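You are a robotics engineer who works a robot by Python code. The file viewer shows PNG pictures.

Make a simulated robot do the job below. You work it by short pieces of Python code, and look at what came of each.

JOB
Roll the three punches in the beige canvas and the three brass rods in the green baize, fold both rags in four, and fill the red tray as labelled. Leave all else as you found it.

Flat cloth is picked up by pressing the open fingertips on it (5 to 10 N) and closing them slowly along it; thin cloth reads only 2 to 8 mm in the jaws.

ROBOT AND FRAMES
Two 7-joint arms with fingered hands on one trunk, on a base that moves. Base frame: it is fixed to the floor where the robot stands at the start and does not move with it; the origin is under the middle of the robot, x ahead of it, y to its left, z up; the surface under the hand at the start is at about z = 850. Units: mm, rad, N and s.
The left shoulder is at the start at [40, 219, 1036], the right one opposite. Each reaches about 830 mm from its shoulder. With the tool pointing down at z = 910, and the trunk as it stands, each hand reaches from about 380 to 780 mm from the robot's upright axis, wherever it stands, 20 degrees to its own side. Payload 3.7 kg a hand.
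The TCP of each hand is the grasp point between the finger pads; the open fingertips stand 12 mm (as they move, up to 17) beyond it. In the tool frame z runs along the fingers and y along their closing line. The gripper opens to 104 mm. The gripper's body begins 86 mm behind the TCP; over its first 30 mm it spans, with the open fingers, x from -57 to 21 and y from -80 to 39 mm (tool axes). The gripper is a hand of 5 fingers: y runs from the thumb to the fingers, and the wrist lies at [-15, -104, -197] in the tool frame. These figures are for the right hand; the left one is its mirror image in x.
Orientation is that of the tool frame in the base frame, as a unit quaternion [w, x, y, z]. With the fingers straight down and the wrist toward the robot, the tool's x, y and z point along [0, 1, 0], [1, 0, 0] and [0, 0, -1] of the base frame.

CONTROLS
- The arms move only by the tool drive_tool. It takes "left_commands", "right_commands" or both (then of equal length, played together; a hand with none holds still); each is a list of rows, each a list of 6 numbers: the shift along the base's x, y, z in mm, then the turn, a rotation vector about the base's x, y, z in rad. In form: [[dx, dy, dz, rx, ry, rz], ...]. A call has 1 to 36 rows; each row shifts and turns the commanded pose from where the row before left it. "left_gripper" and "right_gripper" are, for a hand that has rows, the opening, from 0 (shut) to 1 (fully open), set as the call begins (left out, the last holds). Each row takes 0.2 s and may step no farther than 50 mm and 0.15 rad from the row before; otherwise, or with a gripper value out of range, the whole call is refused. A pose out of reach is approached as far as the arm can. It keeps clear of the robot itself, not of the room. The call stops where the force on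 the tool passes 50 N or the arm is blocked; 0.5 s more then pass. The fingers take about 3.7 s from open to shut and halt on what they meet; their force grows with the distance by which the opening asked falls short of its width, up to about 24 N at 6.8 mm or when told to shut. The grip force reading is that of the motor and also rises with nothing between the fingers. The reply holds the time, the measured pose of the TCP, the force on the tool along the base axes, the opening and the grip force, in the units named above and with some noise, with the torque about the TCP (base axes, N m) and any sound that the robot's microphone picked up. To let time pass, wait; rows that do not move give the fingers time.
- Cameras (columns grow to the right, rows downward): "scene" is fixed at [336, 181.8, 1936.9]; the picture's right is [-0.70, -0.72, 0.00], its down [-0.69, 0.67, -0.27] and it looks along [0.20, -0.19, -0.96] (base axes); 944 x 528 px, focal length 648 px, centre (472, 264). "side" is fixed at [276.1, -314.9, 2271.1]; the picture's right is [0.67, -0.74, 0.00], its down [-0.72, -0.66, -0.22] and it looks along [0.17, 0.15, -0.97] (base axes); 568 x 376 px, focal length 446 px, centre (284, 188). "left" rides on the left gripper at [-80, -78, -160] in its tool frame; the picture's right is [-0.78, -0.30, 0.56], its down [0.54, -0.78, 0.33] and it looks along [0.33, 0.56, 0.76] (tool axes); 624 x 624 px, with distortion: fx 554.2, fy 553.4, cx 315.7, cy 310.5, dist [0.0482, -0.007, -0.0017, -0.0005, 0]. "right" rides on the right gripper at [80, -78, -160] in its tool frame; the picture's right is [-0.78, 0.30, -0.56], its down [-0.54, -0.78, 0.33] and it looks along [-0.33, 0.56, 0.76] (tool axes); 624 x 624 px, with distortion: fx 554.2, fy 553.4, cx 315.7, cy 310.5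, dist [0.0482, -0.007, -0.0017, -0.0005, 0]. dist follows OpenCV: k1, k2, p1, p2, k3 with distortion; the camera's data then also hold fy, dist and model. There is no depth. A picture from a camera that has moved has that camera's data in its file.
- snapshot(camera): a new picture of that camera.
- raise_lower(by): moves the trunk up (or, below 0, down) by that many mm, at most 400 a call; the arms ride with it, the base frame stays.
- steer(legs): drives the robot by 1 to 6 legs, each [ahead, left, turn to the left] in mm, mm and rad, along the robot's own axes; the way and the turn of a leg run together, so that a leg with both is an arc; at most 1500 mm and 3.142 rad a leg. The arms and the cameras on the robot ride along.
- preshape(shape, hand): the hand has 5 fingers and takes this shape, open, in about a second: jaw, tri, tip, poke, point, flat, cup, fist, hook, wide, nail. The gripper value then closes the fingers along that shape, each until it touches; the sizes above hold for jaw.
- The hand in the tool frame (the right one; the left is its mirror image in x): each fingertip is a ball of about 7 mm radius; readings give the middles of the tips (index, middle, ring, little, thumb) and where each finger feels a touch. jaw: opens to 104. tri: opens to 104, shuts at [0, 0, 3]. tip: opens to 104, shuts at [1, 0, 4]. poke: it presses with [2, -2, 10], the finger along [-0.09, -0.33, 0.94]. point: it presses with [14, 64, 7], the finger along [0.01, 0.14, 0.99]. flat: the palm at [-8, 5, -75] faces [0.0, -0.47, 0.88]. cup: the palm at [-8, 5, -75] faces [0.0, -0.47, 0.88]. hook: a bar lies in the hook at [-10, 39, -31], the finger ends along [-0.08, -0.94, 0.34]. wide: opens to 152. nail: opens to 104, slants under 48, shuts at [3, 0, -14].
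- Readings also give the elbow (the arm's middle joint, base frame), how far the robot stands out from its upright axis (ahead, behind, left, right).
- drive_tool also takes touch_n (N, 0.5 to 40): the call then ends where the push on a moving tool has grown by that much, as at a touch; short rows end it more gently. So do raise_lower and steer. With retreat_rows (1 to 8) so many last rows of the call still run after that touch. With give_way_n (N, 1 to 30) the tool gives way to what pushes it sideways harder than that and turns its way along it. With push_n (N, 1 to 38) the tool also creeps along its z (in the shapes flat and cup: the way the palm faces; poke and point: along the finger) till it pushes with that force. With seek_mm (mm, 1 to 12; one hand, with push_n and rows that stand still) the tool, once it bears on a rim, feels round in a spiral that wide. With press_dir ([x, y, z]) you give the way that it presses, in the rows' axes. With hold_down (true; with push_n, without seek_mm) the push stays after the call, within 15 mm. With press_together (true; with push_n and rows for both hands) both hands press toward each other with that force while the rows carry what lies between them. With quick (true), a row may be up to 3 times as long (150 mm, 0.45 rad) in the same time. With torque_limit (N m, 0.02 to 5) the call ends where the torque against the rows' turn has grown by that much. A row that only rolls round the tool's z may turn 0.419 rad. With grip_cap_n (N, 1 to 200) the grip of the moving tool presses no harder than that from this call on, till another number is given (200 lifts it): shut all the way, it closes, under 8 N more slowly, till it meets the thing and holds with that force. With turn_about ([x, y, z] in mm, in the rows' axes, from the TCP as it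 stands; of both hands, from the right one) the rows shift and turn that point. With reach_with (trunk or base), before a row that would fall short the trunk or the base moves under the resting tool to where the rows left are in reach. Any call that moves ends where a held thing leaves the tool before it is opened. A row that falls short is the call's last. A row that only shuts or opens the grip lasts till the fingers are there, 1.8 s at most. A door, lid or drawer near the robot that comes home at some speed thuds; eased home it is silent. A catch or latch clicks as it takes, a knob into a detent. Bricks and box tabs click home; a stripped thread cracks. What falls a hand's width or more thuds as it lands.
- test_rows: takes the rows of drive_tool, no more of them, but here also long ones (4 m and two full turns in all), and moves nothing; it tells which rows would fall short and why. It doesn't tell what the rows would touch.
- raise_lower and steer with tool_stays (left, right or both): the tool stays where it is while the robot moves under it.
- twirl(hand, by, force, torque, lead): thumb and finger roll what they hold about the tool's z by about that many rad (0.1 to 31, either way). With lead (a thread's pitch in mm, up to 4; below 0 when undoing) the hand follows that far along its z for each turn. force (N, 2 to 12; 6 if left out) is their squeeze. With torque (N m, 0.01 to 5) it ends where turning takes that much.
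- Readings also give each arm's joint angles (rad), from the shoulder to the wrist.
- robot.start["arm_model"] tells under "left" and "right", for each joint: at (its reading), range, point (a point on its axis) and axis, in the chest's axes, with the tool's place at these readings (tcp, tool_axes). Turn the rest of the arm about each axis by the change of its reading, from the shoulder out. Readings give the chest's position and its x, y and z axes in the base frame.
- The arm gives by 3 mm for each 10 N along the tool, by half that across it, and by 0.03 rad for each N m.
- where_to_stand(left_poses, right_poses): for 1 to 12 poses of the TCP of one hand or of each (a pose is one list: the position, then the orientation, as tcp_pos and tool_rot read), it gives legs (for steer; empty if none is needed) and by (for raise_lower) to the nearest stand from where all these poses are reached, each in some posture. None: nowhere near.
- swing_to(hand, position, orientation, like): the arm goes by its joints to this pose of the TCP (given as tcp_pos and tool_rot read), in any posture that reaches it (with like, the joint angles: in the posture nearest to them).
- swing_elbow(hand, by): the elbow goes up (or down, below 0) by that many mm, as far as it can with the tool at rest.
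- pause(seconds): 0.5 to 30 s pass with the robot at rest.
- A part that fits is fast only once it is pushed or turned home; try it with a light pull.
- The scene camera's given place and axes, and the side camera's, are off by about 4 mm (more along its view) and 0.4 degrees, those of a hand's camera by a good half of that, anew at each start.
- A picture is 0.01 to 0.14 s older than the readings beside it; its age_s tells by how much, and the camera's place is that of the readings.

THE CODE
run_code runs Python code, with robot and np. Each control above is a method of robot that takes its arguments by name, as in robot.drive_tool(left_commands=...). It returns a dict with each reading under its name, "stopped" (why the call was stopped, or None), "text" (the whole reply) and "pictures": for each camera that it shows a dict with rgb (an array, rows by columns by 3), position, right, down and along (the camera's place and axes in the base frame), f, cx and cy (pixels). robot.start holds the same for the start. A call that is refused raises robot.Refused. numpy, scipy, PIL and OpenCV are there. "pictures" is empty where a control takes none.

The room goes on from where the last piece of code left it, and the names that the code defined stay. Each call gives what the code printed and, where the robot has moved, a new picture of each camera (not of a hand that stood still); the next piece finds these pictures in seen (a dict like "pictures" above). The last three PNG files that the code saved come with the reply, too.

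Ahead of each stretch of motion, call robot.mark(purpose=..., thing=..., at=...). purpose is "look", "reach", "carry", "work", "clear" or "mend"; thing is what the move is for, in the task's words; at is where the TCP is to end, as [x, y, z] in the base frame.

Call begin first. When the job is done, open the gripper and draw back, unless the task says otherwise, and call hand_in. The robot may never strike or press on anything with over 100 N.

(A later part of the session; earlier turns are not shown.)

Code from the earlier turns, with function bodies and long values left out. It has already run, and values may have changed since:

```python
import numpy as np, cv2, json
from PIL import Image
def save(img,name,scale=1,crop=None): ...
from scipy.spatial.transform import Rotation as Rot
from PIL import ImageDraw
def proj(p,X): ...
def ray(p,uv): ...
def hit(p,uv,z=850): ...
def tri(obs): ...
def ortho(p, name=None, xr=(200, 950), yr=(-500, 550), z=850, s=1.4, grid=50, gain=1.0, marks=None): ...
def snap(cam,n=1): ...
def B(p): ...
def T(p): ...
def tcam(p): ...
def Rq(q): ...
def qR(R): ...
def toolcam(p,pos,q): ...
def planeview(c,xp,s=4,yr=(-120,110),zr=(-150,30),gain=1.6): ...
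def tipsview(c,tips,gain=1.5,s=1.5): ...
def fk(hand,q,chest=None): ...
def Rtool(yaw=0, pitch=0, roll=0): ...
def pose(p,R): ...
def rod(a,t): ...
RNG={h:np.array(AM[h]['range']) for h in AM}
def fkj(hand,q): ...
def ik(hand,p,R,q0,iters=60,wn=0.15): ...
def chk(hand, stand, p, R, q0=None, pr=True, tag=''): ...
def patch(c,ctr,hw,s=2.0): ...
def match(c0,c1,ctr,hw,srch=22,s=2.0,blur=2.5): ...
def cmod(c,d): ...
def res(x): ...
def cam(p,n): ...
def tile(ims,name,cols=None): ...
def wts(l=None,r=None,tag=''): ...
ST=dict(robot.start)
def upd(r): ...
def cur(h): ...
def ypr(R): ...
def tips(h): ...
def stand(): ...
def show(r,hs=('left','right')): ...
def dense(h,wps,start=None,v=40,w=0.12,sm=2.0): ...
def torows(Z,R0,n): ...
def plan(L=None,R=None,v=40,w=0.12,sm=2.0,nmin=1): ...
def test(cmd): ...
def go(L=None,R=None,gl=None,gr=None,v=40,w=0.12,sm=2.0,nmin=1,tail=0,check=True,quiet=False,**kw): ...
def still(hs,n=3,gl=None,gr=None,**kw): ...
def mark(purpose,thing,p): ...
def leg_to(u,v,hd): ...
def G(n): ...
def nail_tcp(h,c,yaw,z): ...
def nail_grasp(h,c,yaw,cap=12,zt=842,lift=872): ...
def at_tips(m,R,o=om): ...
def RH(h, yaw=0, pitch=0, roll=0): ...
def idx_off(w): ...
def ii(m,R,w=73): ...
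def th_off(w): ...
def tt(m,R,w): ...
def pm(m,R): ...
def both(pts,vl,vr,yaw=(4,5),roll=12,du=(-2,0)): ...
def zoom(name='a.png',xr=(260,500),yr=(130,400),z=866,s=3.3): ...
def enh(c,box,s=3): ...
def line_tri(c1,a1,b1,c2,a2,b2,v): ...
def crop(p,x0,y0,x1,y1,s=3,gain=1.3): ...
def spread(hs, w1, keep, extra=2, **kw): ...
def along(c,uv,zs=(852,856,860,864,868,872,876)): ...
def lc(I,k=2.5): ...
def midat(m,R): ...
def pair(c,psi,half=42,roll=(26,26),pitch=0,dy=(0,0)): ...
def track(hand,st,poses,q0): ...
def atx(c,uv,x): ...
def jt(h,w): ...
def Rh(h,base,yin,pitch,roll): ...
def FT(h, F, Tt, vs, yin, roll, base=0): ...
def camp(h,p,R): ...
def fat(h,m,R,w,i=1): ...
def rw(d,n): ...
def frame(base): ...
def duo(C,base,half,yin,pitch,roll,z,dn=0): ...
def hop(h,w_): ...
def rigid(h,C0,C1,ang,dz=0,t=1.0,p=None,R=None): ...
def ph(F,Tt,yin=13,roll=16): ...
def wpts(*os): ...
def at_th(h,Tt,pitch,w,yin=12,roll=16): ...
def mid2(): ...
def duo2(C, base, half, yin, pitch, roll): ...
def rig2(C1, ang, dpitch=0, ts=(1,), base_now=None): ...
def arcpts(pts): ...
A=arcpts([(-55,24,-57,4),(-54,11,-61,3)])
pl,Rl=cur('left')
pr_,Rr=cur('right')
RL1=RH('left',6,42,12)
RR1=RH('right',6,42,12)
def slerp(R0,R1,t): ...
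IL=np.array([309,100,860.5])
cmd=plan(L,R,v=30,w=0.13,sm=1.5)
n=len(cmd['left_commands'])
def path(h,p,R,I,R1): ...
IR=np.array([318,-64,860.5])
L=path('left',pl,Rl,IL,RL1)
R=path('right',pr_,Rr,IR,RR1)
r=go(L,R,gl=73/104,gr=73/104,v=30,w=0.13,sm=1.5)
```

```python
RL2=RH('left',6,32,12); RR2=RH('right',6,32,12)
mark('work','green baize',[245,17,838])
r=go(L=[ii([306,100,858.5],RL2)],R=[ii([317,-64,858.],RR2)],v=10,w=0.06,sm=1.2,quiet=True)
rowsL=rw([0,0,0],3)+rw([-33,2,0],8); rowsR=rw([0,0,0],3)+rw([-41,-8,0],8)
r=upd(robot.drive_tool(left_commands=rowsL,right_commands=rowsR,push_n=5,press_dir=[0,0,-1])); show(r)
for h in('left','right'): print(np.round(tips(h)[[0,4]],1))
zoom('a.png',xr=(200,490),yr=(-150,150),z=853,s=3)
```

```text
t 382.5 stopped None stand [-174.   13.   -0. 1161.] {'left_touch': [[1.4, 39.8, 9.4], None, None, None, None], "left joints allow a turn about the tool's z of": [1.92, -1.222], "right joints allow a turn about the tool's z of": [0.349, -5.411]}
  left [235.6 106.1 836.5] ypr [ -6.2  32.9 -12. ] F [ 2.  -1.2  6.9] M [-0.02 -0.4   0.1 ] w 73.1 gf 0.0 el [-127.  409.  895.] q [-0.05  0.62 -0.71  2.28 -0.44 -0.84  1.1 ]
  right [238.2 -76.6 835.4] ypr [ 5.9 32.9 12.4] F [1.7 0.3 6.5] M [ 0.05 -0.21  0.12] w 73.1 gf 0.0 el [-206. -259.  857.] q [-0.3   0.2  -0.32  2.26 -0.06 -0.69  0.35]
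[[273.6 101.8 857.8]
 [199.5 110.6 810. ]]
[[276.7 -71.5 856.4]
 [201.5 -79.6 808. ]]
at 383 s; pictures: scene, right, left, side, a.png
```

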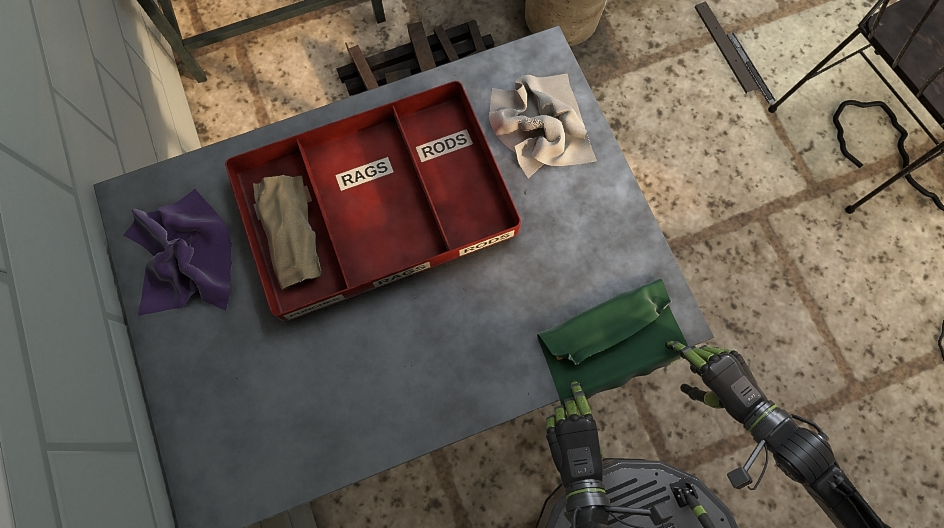

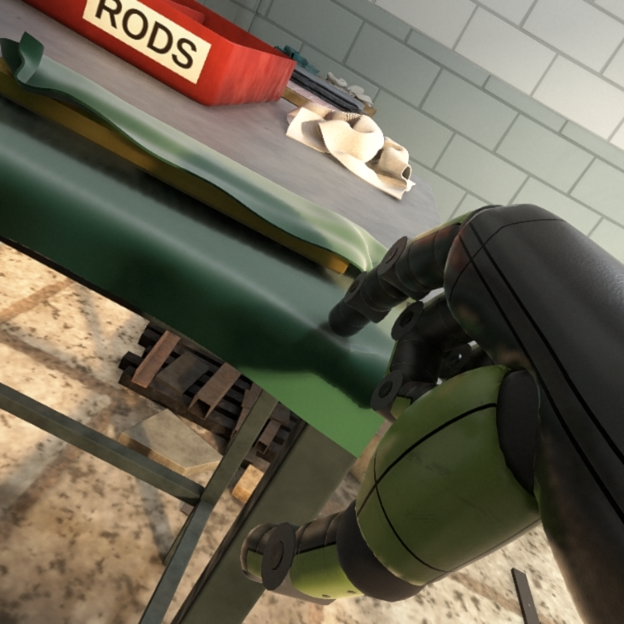

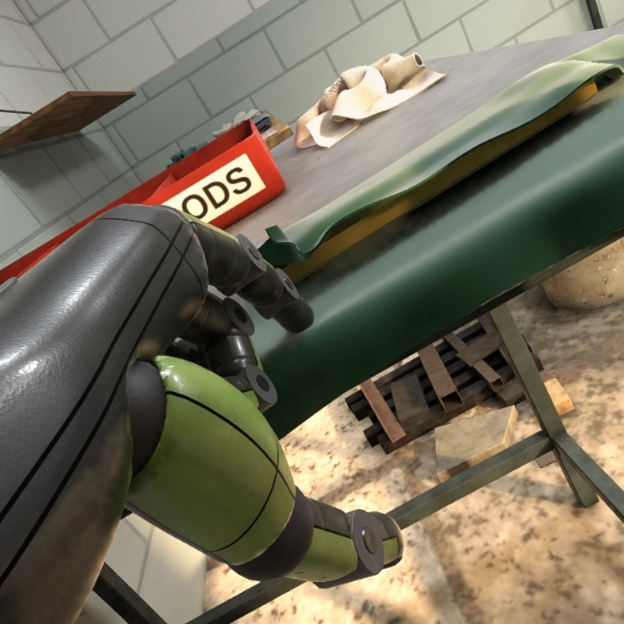

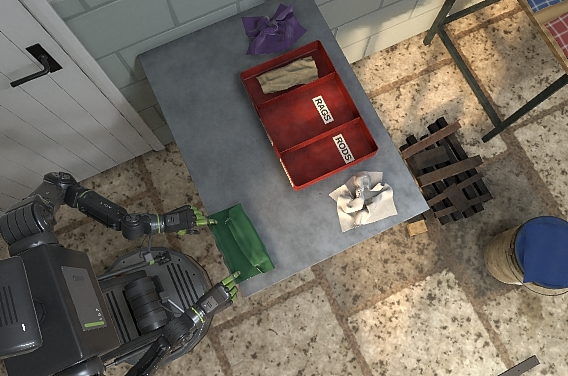

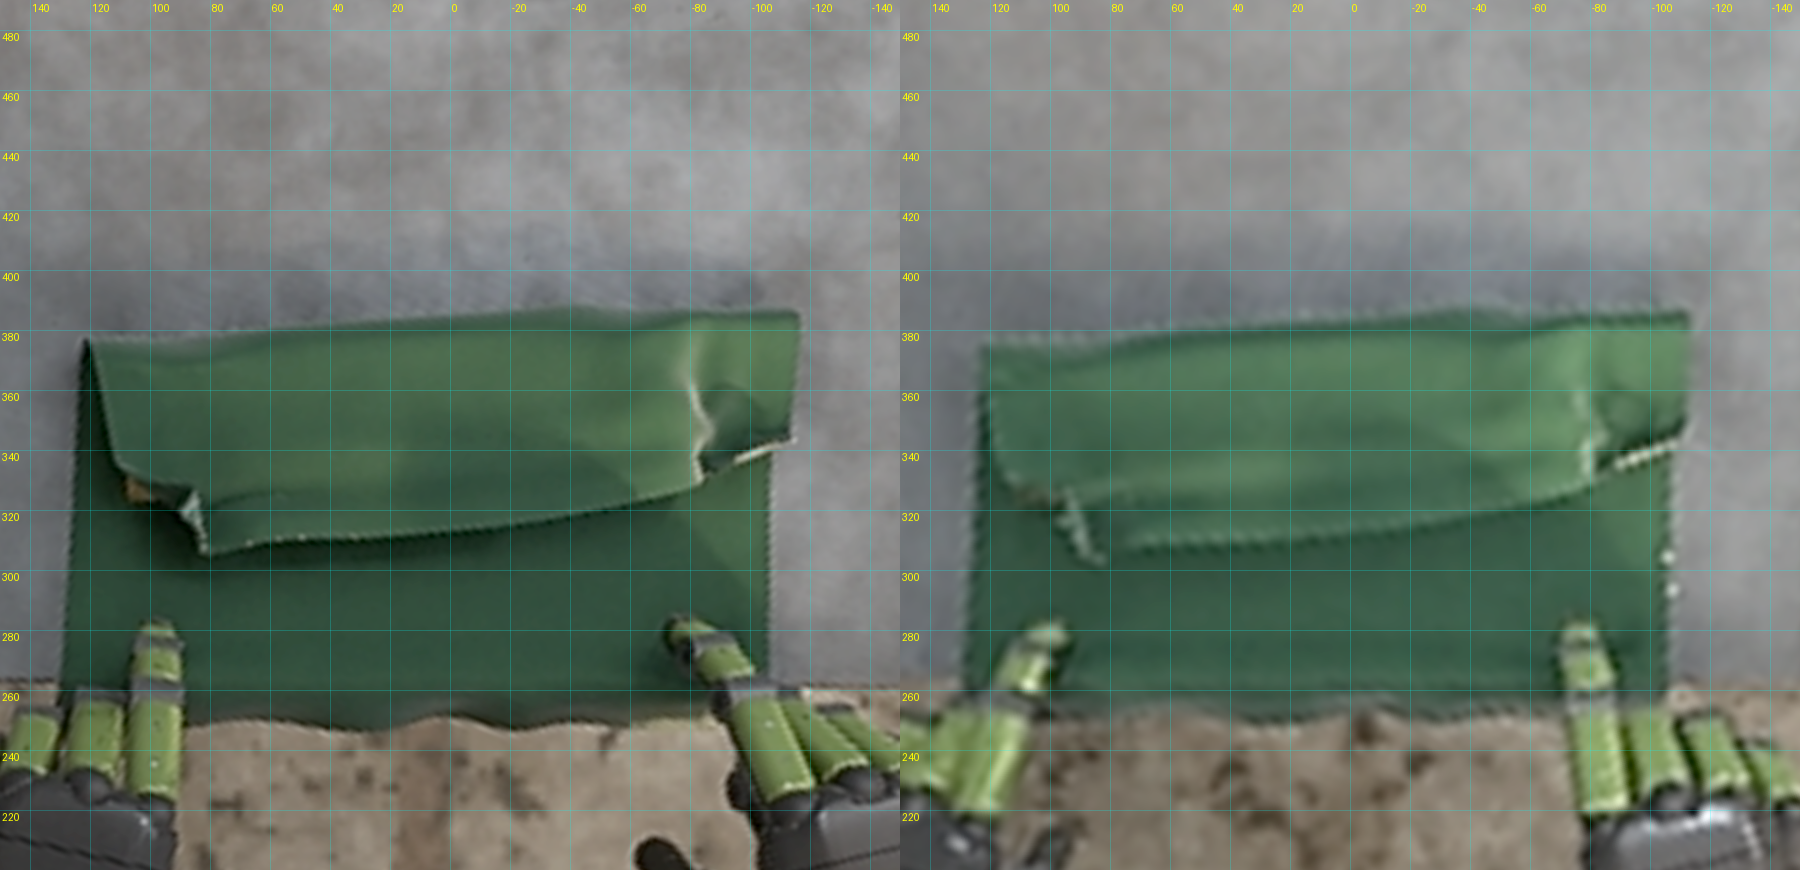

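```python
def frontview(p,n,u,vr=(-140,160),zr=(780,900),s=4,gain=1.4):
    W=int((vr[1]-vr[0])*s); H=int((zr[1]-zr[0])*s)
    jj,i2=np.meshgrid(np.arange(W),np.arange(H))
    X=np.stack([np.full(jj.shape,u,float),vr[1]-jj/s,zr[1]-i2/s],-1)
    uv=proj(cam(p,n),X).astype(np.float32)
    im=cv2.remap(np.ascontiguousarray(p['rgb']),uv[...,0],uv[...,1],cv2.INTER_CUBIC); im=np.clip(255*(im/255.)**(1/gain),0,255).astype(np.uint8)
    I=Image.fromarray(im); D=ImageDraw.Draw(I,'RGBA')
    for z in range(zr[0],zr[1]+1,10): D.line([(0,(zr[1]-z)*s),(W,(zr[1]-z)*s)],fill=(0,255,255,60)); D.text((2,(zr[1]-z)*s),str(z),fill=(255,255,0,255))
    for v in range(vr[0],vr[1]+1,20): D.line([((vr[1]-v)*s,0),((vr[1]-v)*s,H)],fill=(0,255,255,60)); D.text(((vr[1]-v)*s+2,2),str(v),fill=(255,255,0,255))
    return I
PL_=snap('left',2); PR_=snap('right',2)
tile([frontview(PL_,'left',247),frontview(PR_,'right',249)],'a.png',1)
```

```text
at 384 s; pictures: a.png
```

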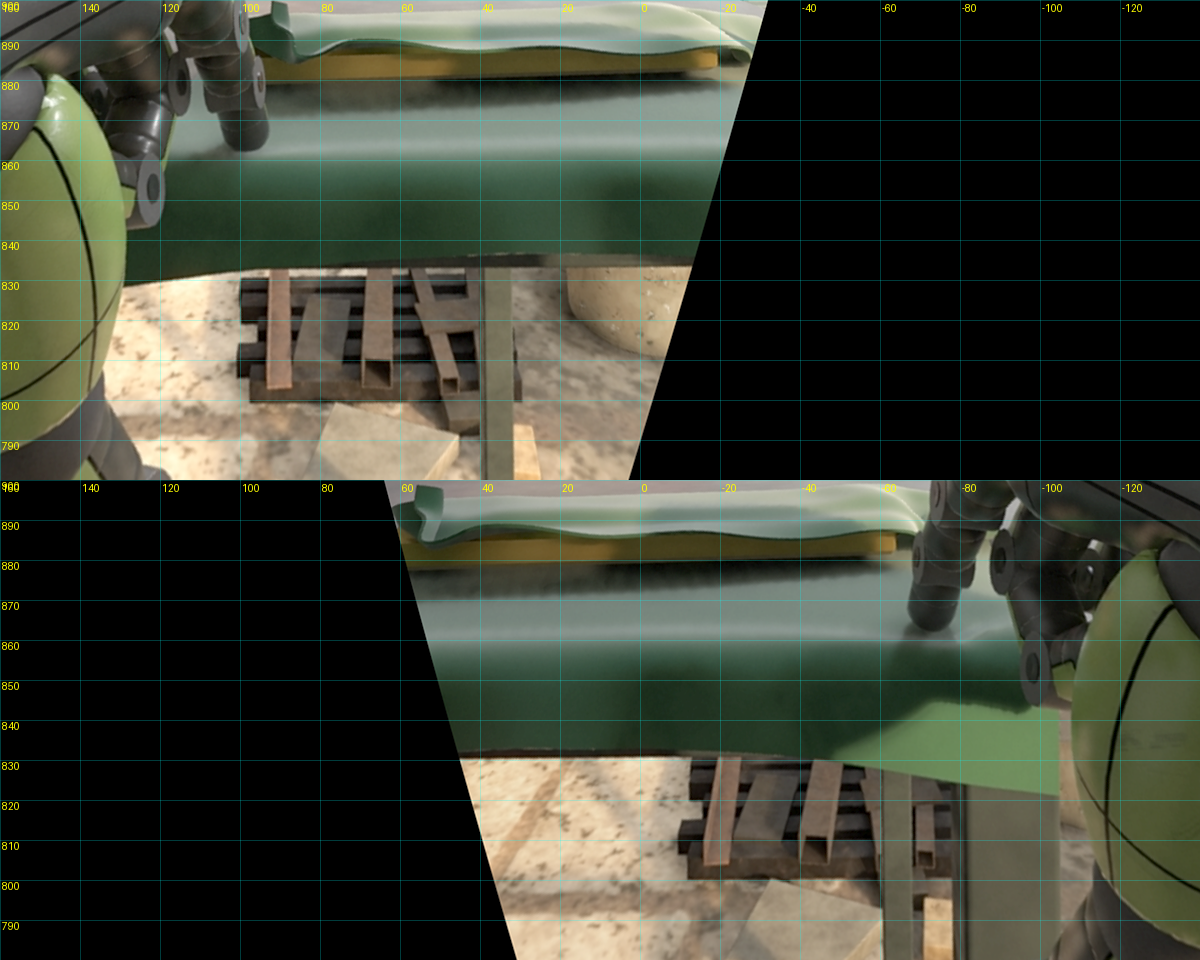

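```python
print(np.round(RNG['left'],2).T)
RL3=RH('left',5,57,11); RR3=RH('right',5,57,11)
vl,vr=97,-70
pl,Rl=cur('left'); pr_,Rr=cur('right')
# offsets: commanded pose is about 3 mm under the measured one after the press
cz=np.array([0,0,3.])
L=[(pl+[0,0,9],Rl,8),tt(np.array([228,vl+4,808])+cz,slerp(RL2,RL3,0.6),58),tt(np.array([251,vl,811])+cz,RL3,50)]
R=[(pr_+[0,0,9],Rr,8),tt(np.array([230,vr-4,804])+cz,slerp(RR2,RR3,0.6),58),tt(np.array([254,vr,807])+cz,RR3,50)]
cmd=plan(L,R,v=14,w=0.08,sm=1.5); print(len(cmd['left_commands']),test(cmd))
for h,W_ in(('left',L),('right',R)):
    for w_,(p,Rk,*_) in zip((70,58,50),W_): print(h,np.round(p+Rk@th_off(w_)),np.round(p+Rk@idx_off(w_)))
mark('reach','green baize',(L[-1][0]+R[-1][0])/2)
r=go(L,R,gl=50/104,gr=50/104,v=14,w=0.08,sm=1.5)
for h in('left','right'): print(np.round(tips(h)[[0,4]],1))
```

```text
[[-1.15 -0.4  -2.57  0.03 -2.86 -2.01 -3.  ]
 [ 2.97  2.57  2.57  2.51  2.86  2.01  3.  ]]
8 every row is in reach
left [201. 109. 820.] [273. 101. 865.]
left [228. 101. 811.] [278.  96. 864.]
left [251.  97. 814.] [287.  94. 868.]
right [204. -80. 819.] [275. -72. 864.]
right [230. -74. 807.] [280. -69. 860.]
right [254. -70. 810.] [290. -67. 864.]
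t 386.4 stopped None stand [-174.   13.   -0. 1161.] {"left joints allow a turn about the tool's z of": [2.269, -0.698], "right joints allow a turn about the tool's z of": [0.175, -5.236]}
  left [265.6  96.5 837.6] ypr [ -4.9  55.8 -11.2] F [-0.5 -1.3 -2.9] M [-0.12 -0.44  0.29] w 50.0 gf 0.1 el [-197.  317.  861.] q [-0.28  0.28 -0.46  2.01 -1.44 -0.3   1.65]
  right [268.7 -69.8 835. ] ypr [ 5.  56.1 10.5] F [-0.2 -0.1  0.4] M [-0.01  0.06  0.03] w 47.2 gf 0.0 el [-228. -209.  858.] q [-0.36  0.04 -0.25  1.99 -0.34  0.    0.39]
[[286.9  92.9 861.9]
 [249.7  96.8 808.3]]
[[289.4 -67.4 859.5]
 [254.2 -71.4 807.1]]
at 386 s; pictures: scene, right, left, side
```

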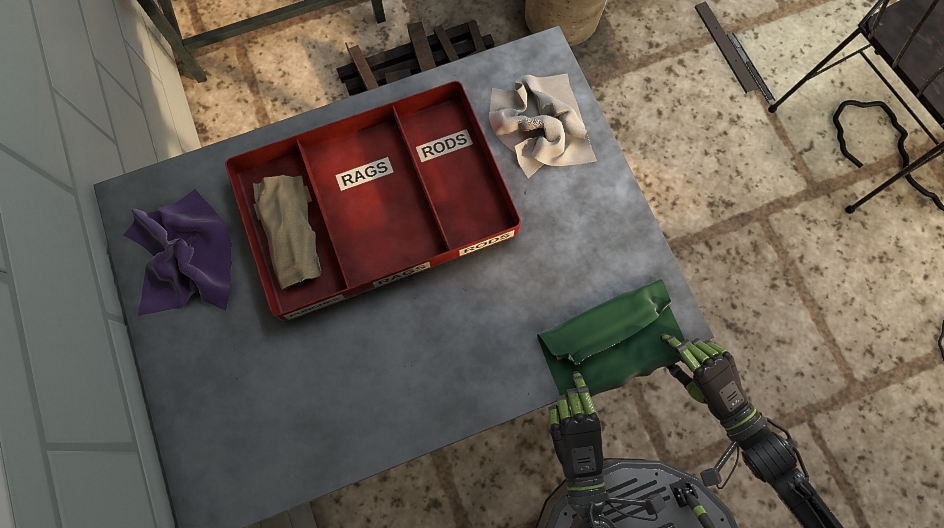

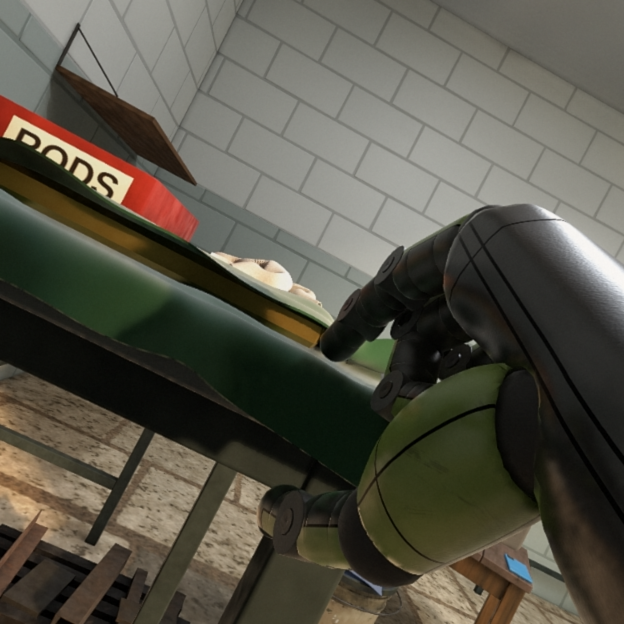

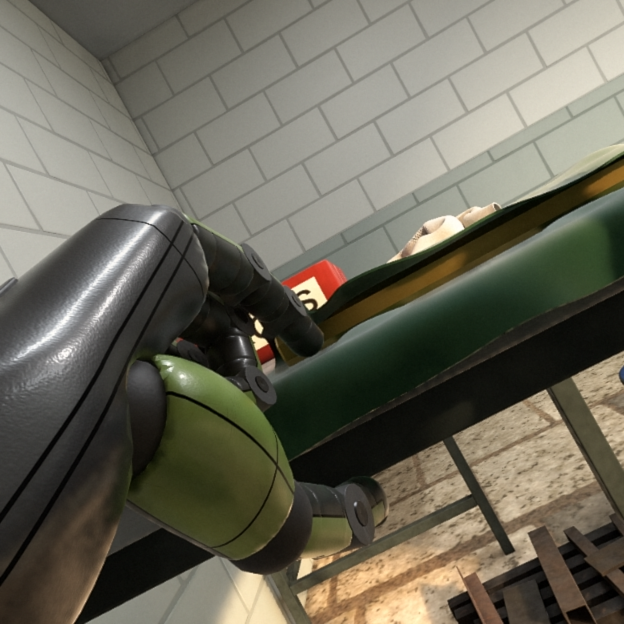

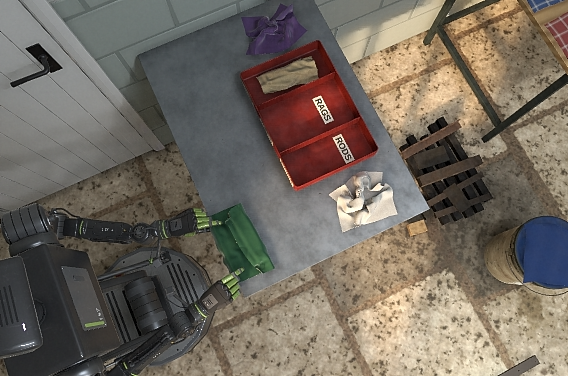

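```python
PL2=snap('left',2); PR2=snap('right',2)
tile([frontview(PL2,'left',247,gain=2.2),frontview(PR2,'right',249,gain=2.2)],'a.png',1)
print(np.round(camp('left',*cur('left'))),np.round(camp('right',*cur('right'))),np.round(T(PL_['position'])),np.round(T(PR_['position'])))
```

```text
[ 76.  65. 870.] [ 79. -37. 866.] [ 72.  79. 939.] [ 74. -50. 939.]
at 387 s; pictures: a.png
```

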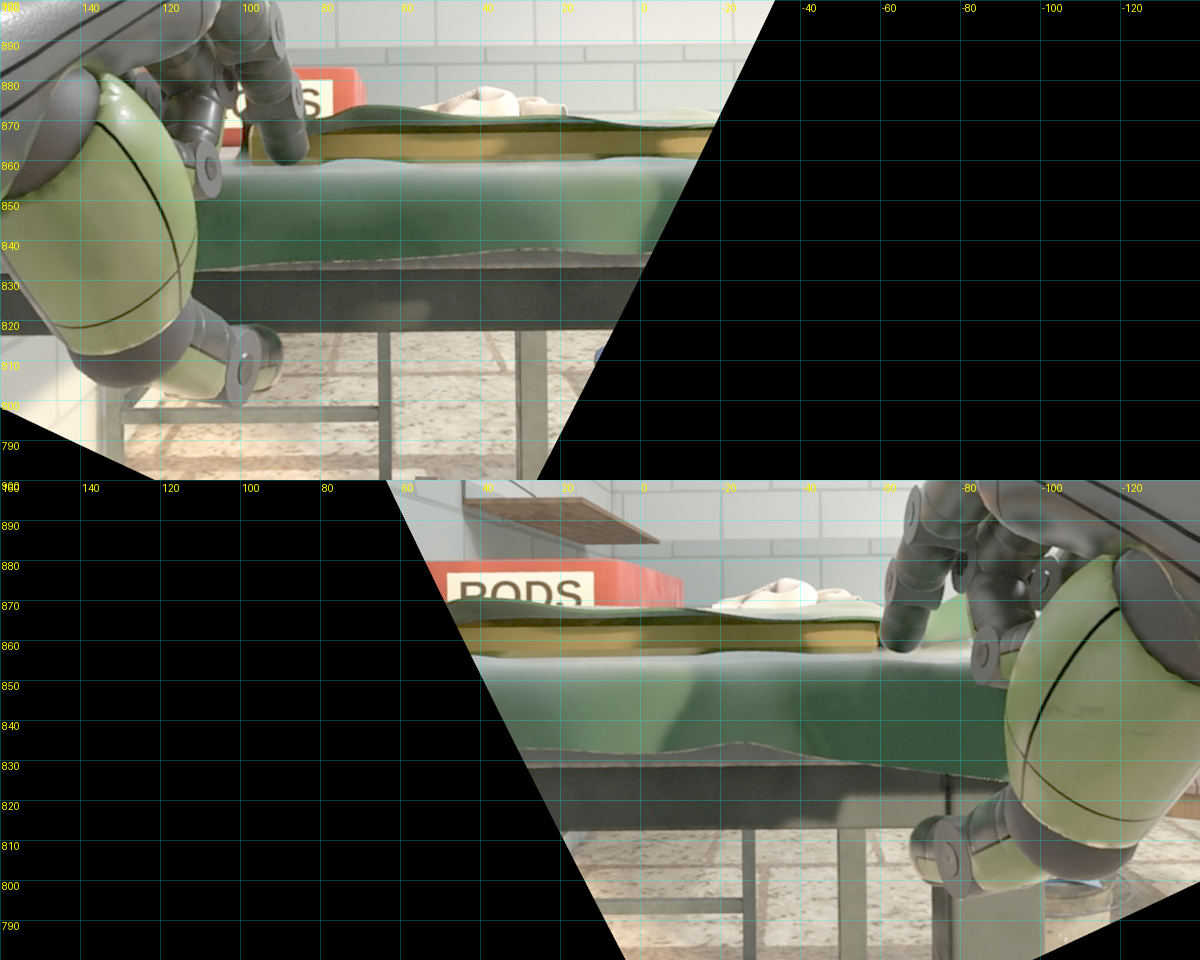

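```python
mark('reach','green baize',[250,13,858])
L=[tt([251.5,vl,823],RL3,42),tt([251,vl,838],RL3,28)]
R=[tt([254,vr,821],RR3,42),tt([252,vr,838],RR3,28)]
r=go(L,R,gl=26/104,gr=26/104,v=7,sm=1.2,quiet=True)
for h in('left','right'): print(np.round(tips(h)[[0,4]],1),ST[h+'_grip_width'])
tile([Image.fromarray(r['pictures'][c]['rgb']) for c in('left','right')],'b.png',2)
```

```text
t 388.4 stopped stopped in row 5 (right hand): the held thing left the tool; the commanded pose is now the measured one stand [-174.   13.   -0. 1161.] {"left joints allow a turn about the tool's z of": [5.061, -0.698], "right joints allow a turn about the tool's z of": [0.175, -5.061], 'stopped in row 5 (right hand)': 'the held thing left the tool; the commanded pose is now the measured one'}
  left [261.3  97.1 858.4] ypr [ -4.4  57.2 -11.1] F [-0.3 -1.4 -2.8] M [-0.12 -0.43  0.29] w 24.8 gf 0.0 el [-202.  317.  862.] q [-0.3   0.29 -0.46  2.07 -1.39 -0.32  1.57]
  right [262.5 -69.2 859.6] ypr [ 5.1 57.  11.2] F [-0.6 -0.1  0.5] M [-0.01  0.06  0.02] w 27.3 gf 0.1 el [-232. -216.  859.] q [-0.38  0.06 -0.26  2.08 -0.33 -0.05  0.39]
[[275.7  95.4 872.9]
 [252.2  98.1 837.9]] 24.8
[[277.3 -66.8 874.1]
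 [253.1 -70.1 839.8]] 27.3
Traceback (most recent call last):
  File "code142", line 6, in <module>
    tile([Image.fromarray(r['pictures'][c]['rgb']) for c in('left','right')],'b.png',2)
                          ~~~~~~~~~~~~~^^^
KeyError: 'left'
at 388 s; pictures: scene, right, left, side
```

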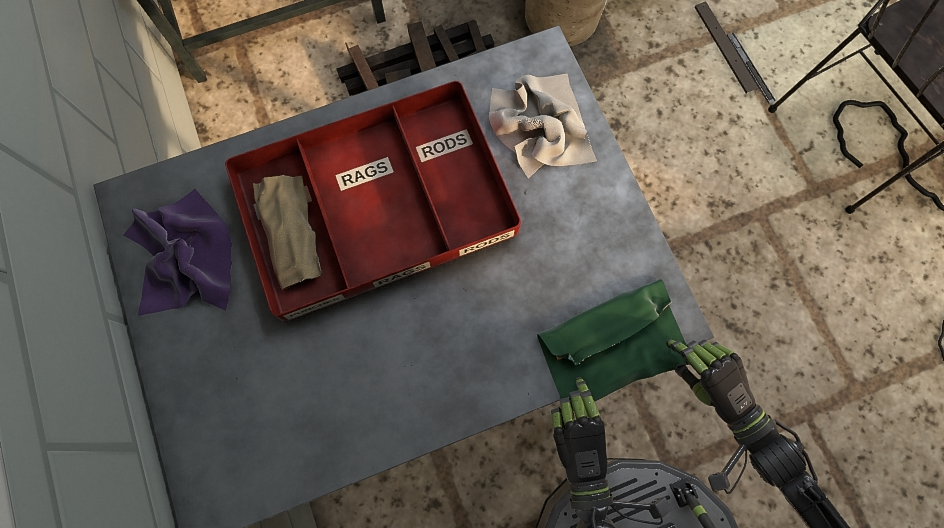

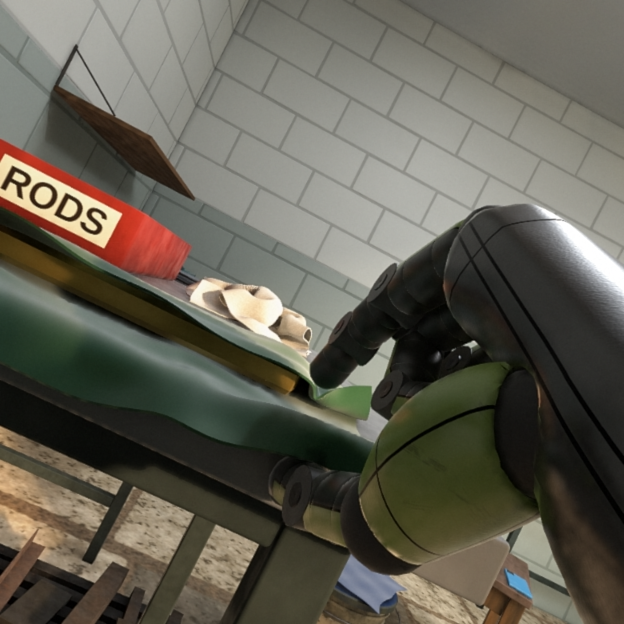

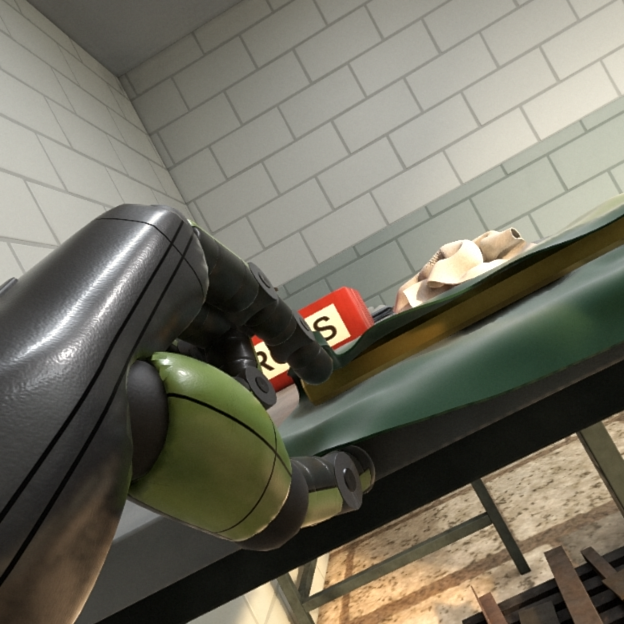

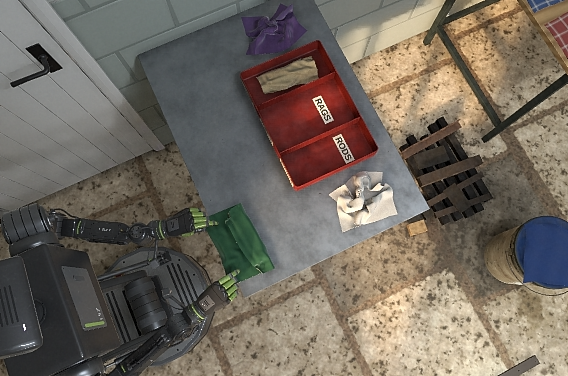

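```python
L=[pm([253,vl,858],RL3)]; R=[pm([252,vr,858.5],RR3)]
r=go(L,R,gl=0,gr=0,grip_cap_n=14,v=2.2,sm=1.0,nmin=4,tail=3)
for h in('left','right'): print(np.round(tips(h)[[0,4]],1),ST[h+'_grip_width'])
zoom('a.png',xr=(200,490),yr=(-150,150),z=860,s=3)
```

```text
t 391.0 stopped None stand [-174.   13.   -0. 1161.] {'left_mean force': [-0.71, -1.23, -2.61], 'right_mean force': [-0.25, -0.49, 0.58], "left joints allow a turn about the tool's z of": [5.061, -0.698], "right joints allow a turn about the tool's z of": [0.175, -5.061]}
  left [249.9  97.9 860.2] ypr [ -4.9  57.2 -11.2] F [-0.3 -1.3 -2.6] M [-0.1  -0.43  0.29] w 0.0 gf 14.3 el [-212.  320.  866.] q [-0.33  0.3  -0.46  2.1  -1.41 -0.31  1.59]
  right [248.7 -70.6 860.6] ypr [ 5.1 56.9 11.1] F [ 0.1 -0.5  0.7] M [-0.02  0.09  0.09] w 2.4 gf 13.6 el [-245. -217.  864.] q [-0.42  0.06 -0.26  2.11 -0.33 -0.04  0.38]
[[251.2  96.1 857.6]
 [245.8 100.2 849.8]] 0.0
[[247.9 -66.6 857.6]
 [244.4 -72.3 848.2]] 2.4
at 391 s; pictures: scene, right, left, side, a.png
```

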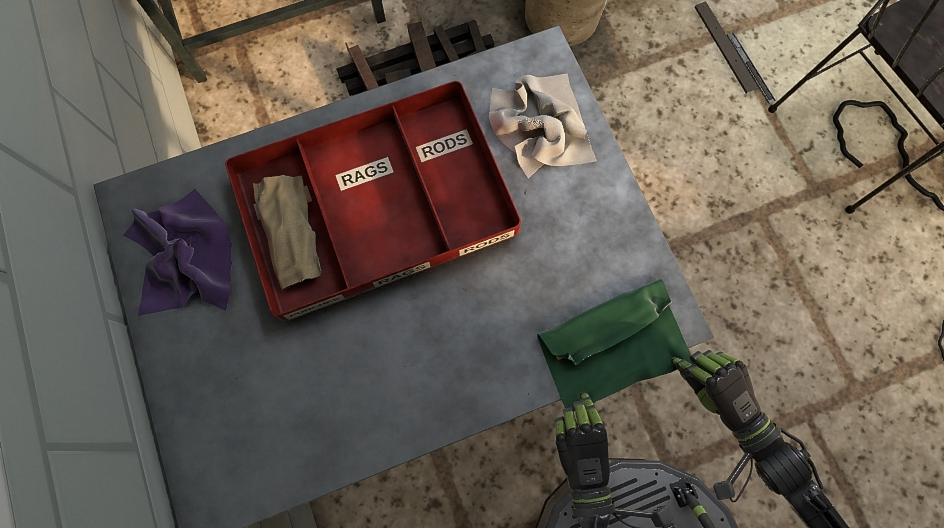

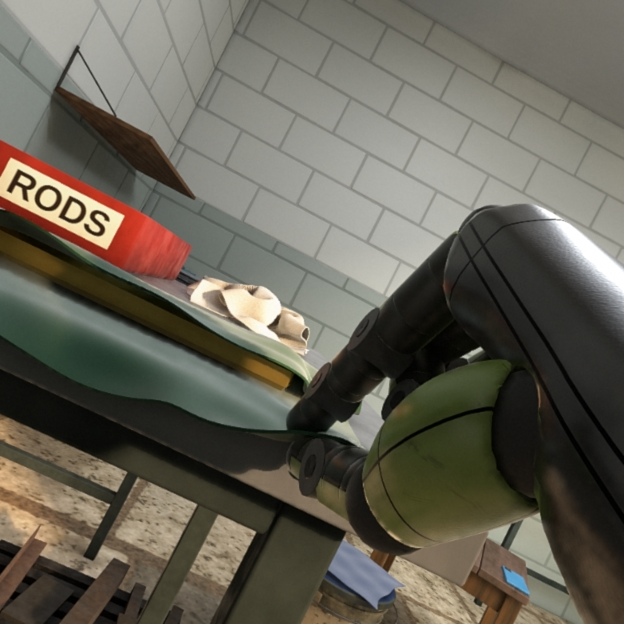

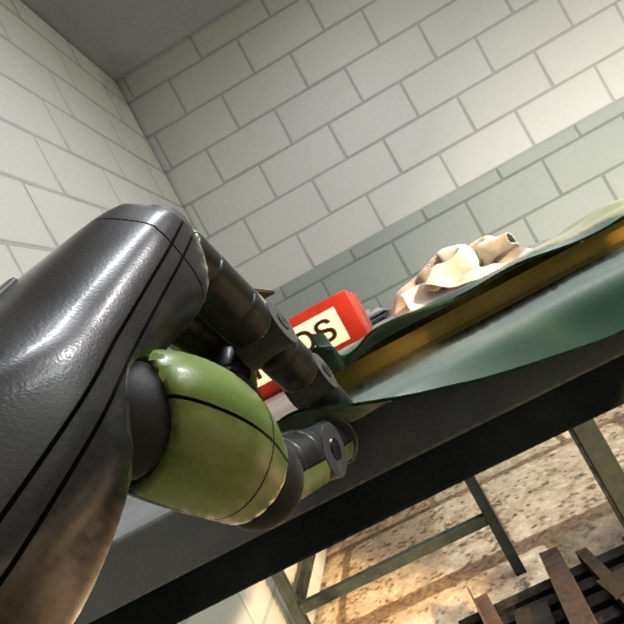

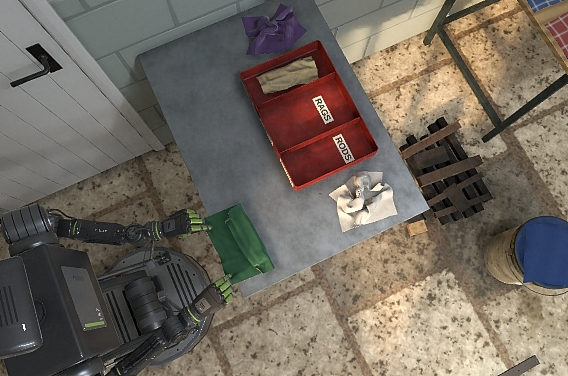

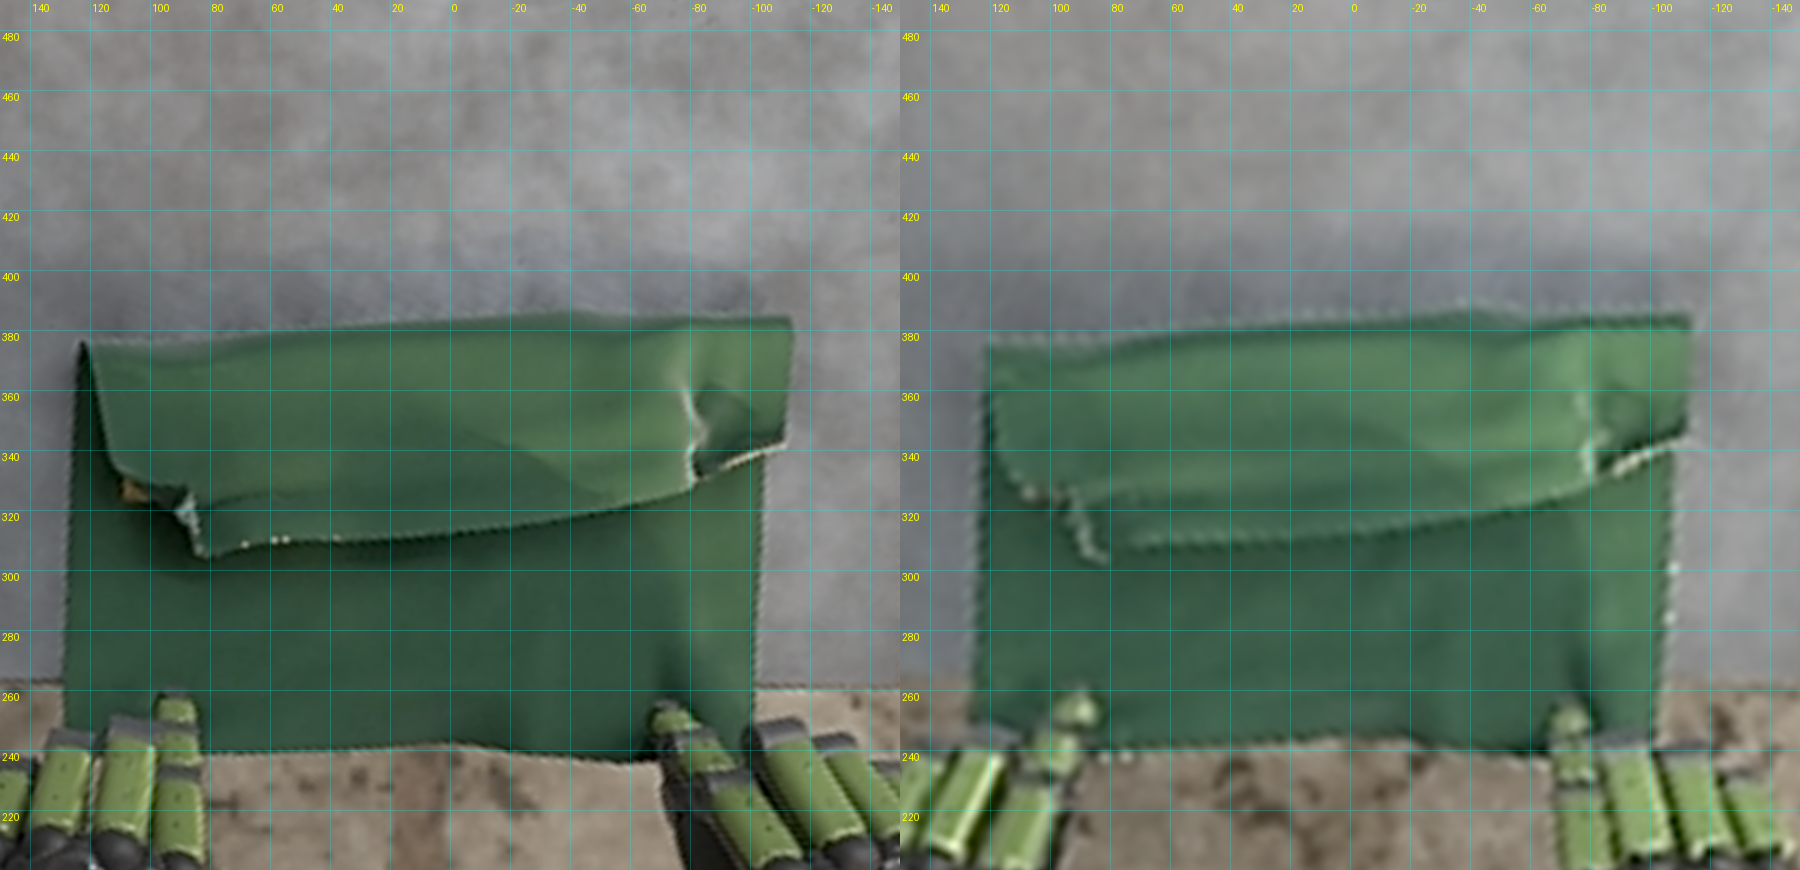

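```python
PO=np.array([0,-5.,2.5])
def pw(h,u,v,z,pitch,yin=5,roll=11): 
    R=RH(h,yin,pitch,roll); return (np.array([u,v,z],float)-R@PO,R)
L=[pw('left',255,97,873,50),pw('left',283,96,892,34),pw('left',320,95,898,16),pw('left',352,94,891,0),pw('left',377,93,880,-12)]
R=[pw('right',254,-70,875,50),pw('right',285,-71,897,34),pw('right',326,-72,904,16),pw('right',364,-73,896,0),pw('right',394,-74,882,-12)]
L2=[pw('left',390,93,873,-18),pw('left',401,92,866,-22)]; R2=[pw('right',403,-75,873,-18),pw('right',410,-75,865,-22)]
print(test(plan(L+L2,R+R2,v=18,w=0.1,sm=1.5)))
mark('work','green baize',[408,9,868])
r=go(L,R,v=18,w=0.1,sm=1.5)
zoom('a.png',xr=(240,470),yr=(-150,150),z=865,s=3)
```

```text
every row is in reach
t 395.1 stopped None stand [-174.   13.   -0. 1160.] {"left joints allow a turn about the tool's z of": [1.745, -1.745], "right joints allow a turn about the tool's z of": [1.571, -1.571]}
  left [384.   93.1 881. ] ypr [ -5.  -12.1 -10.8] F [-0.5  0.4  0.3] M [-0.03 -0.03 -0.02] w 0.3 gf 14.0 el [110. 306. 965.] q [ 0.83  0.26 -0.61  1.53  0.6  -1.61  0.64]
  right [400.9 -73.9 883.2] ypr [  5.  -12.   10.6] F [-0.6 -0.4  0.2] M [ 0.07 -0.07  0.  ] w 2.1 gf 14.1 el [ 111. -265.  968.] q [ 0.85  0.23 -0.56  1.45  0.56 -1.6   0.55]
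at 395 s; pictures: scene, right, left, side, a.png
```

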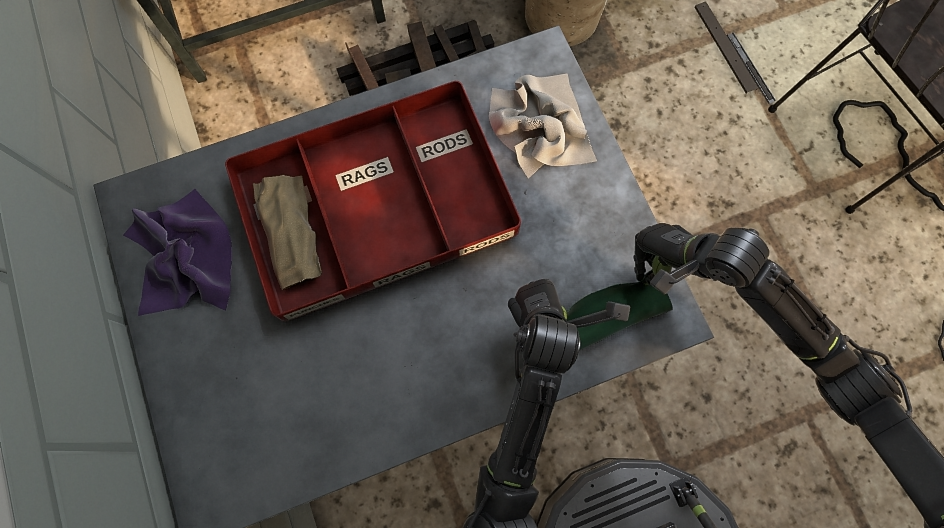

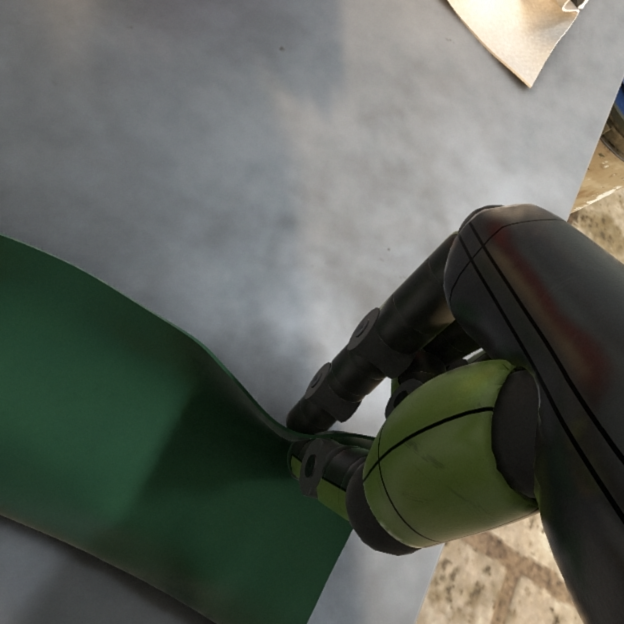

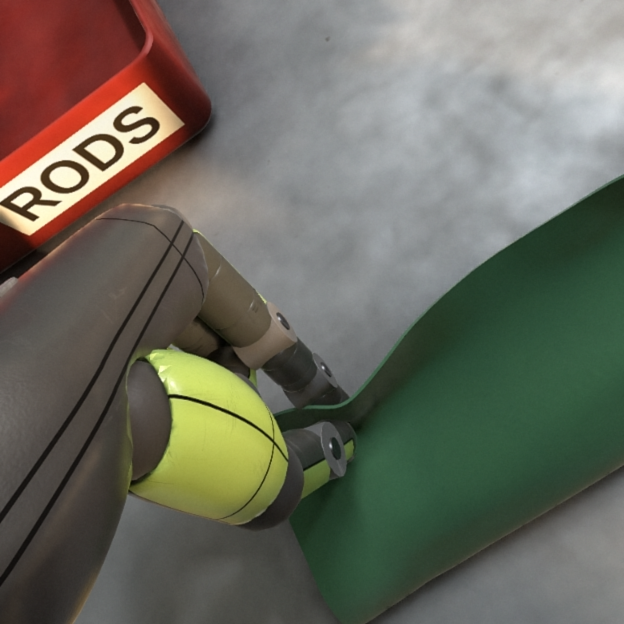

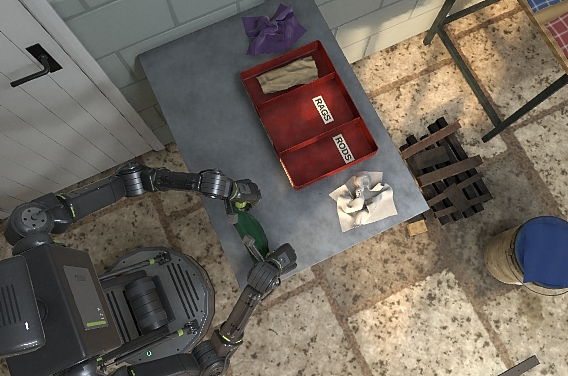

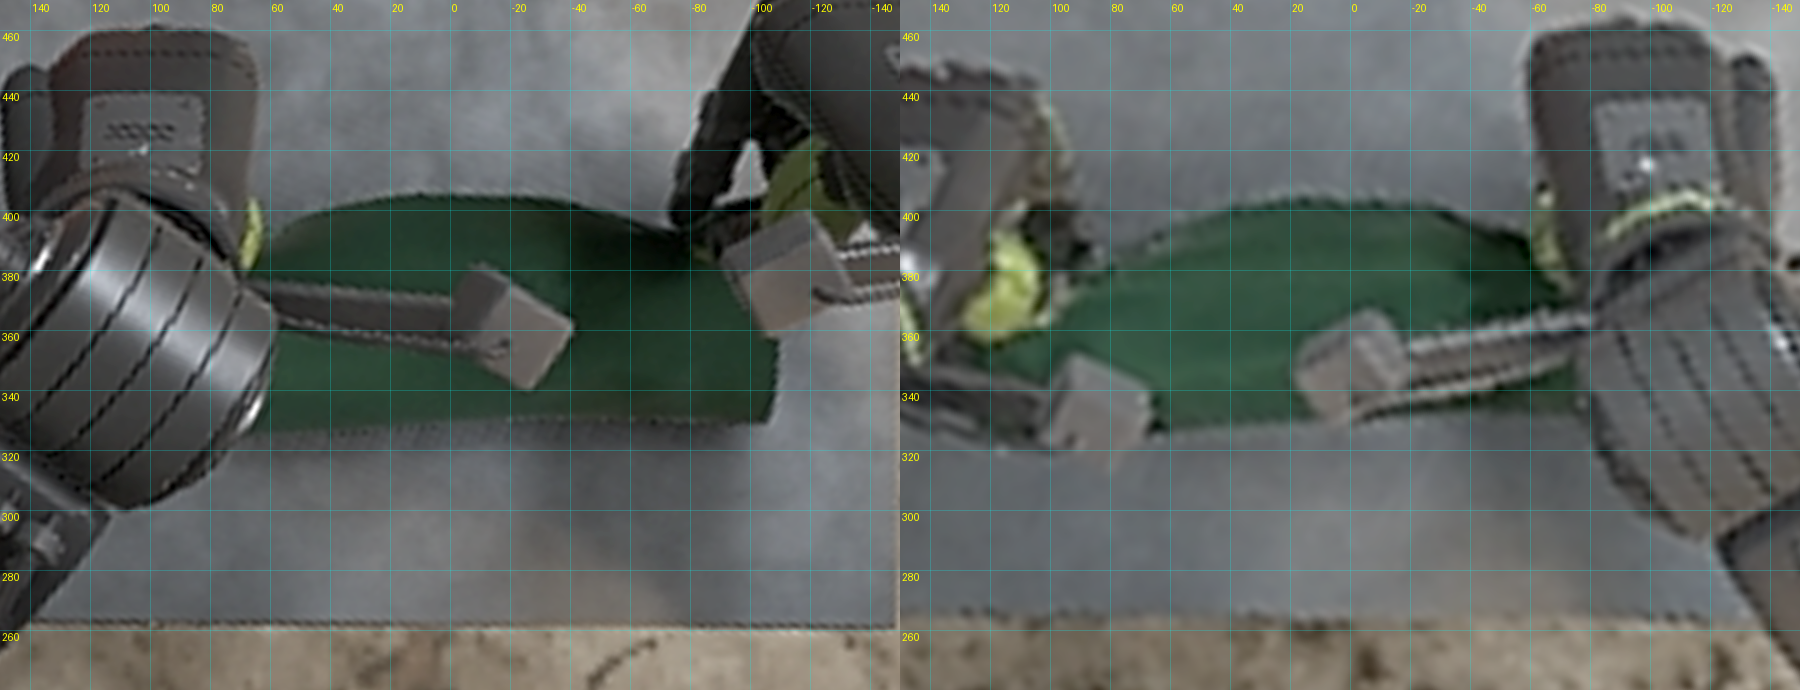

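```python
r=go(L2,R2,v=8,w=0.06,sm=1.2)
for h in('left','right'): print(np.round(tips(h)[[0,4]],1))
zoom('a.png',xr=(280,470),yr=(-150,150),z=862,s=3)
```

```text
t 397.1 stopped None stand [-174.   13.   -0. 1161.] {"left joints allow a turn about the tool's z of": [1.222, -1.222], "right joints allow a turn about the tool's z of": [1.222, -1.047]}
  left [406.2  92.2 865.8] ypr [ -5.  -22.1 -11. ] F [-0.9  0.7  1. ] M [-0.08 -0.05 -0.01] w 0.3 gf 13.9 el [136. 278. 993.] q [ 0.96  0.18 -0.62  1.2   0.66 -1.63  0.55]
  right [414.7 -75.6 865.3] ypr [  4.9 -21.8  11.1] F [-0.4 -0.3  0.5] M [ 0.04 -0.04  0.  ] w 2.1 gf 14.4 el [ 136. -251.  999.] q [ 0.98  0.18 -0.62  1.15  0.68 -1.6   0.5 ]
[[404.9  89.6 863.4]
 [396.1  95.  867.5]]
[[411.3 -71.9 865.2]
 [401.9 -78.1 867.3]]
at 397 s; pictures: scene, right, left, side, a.png
```

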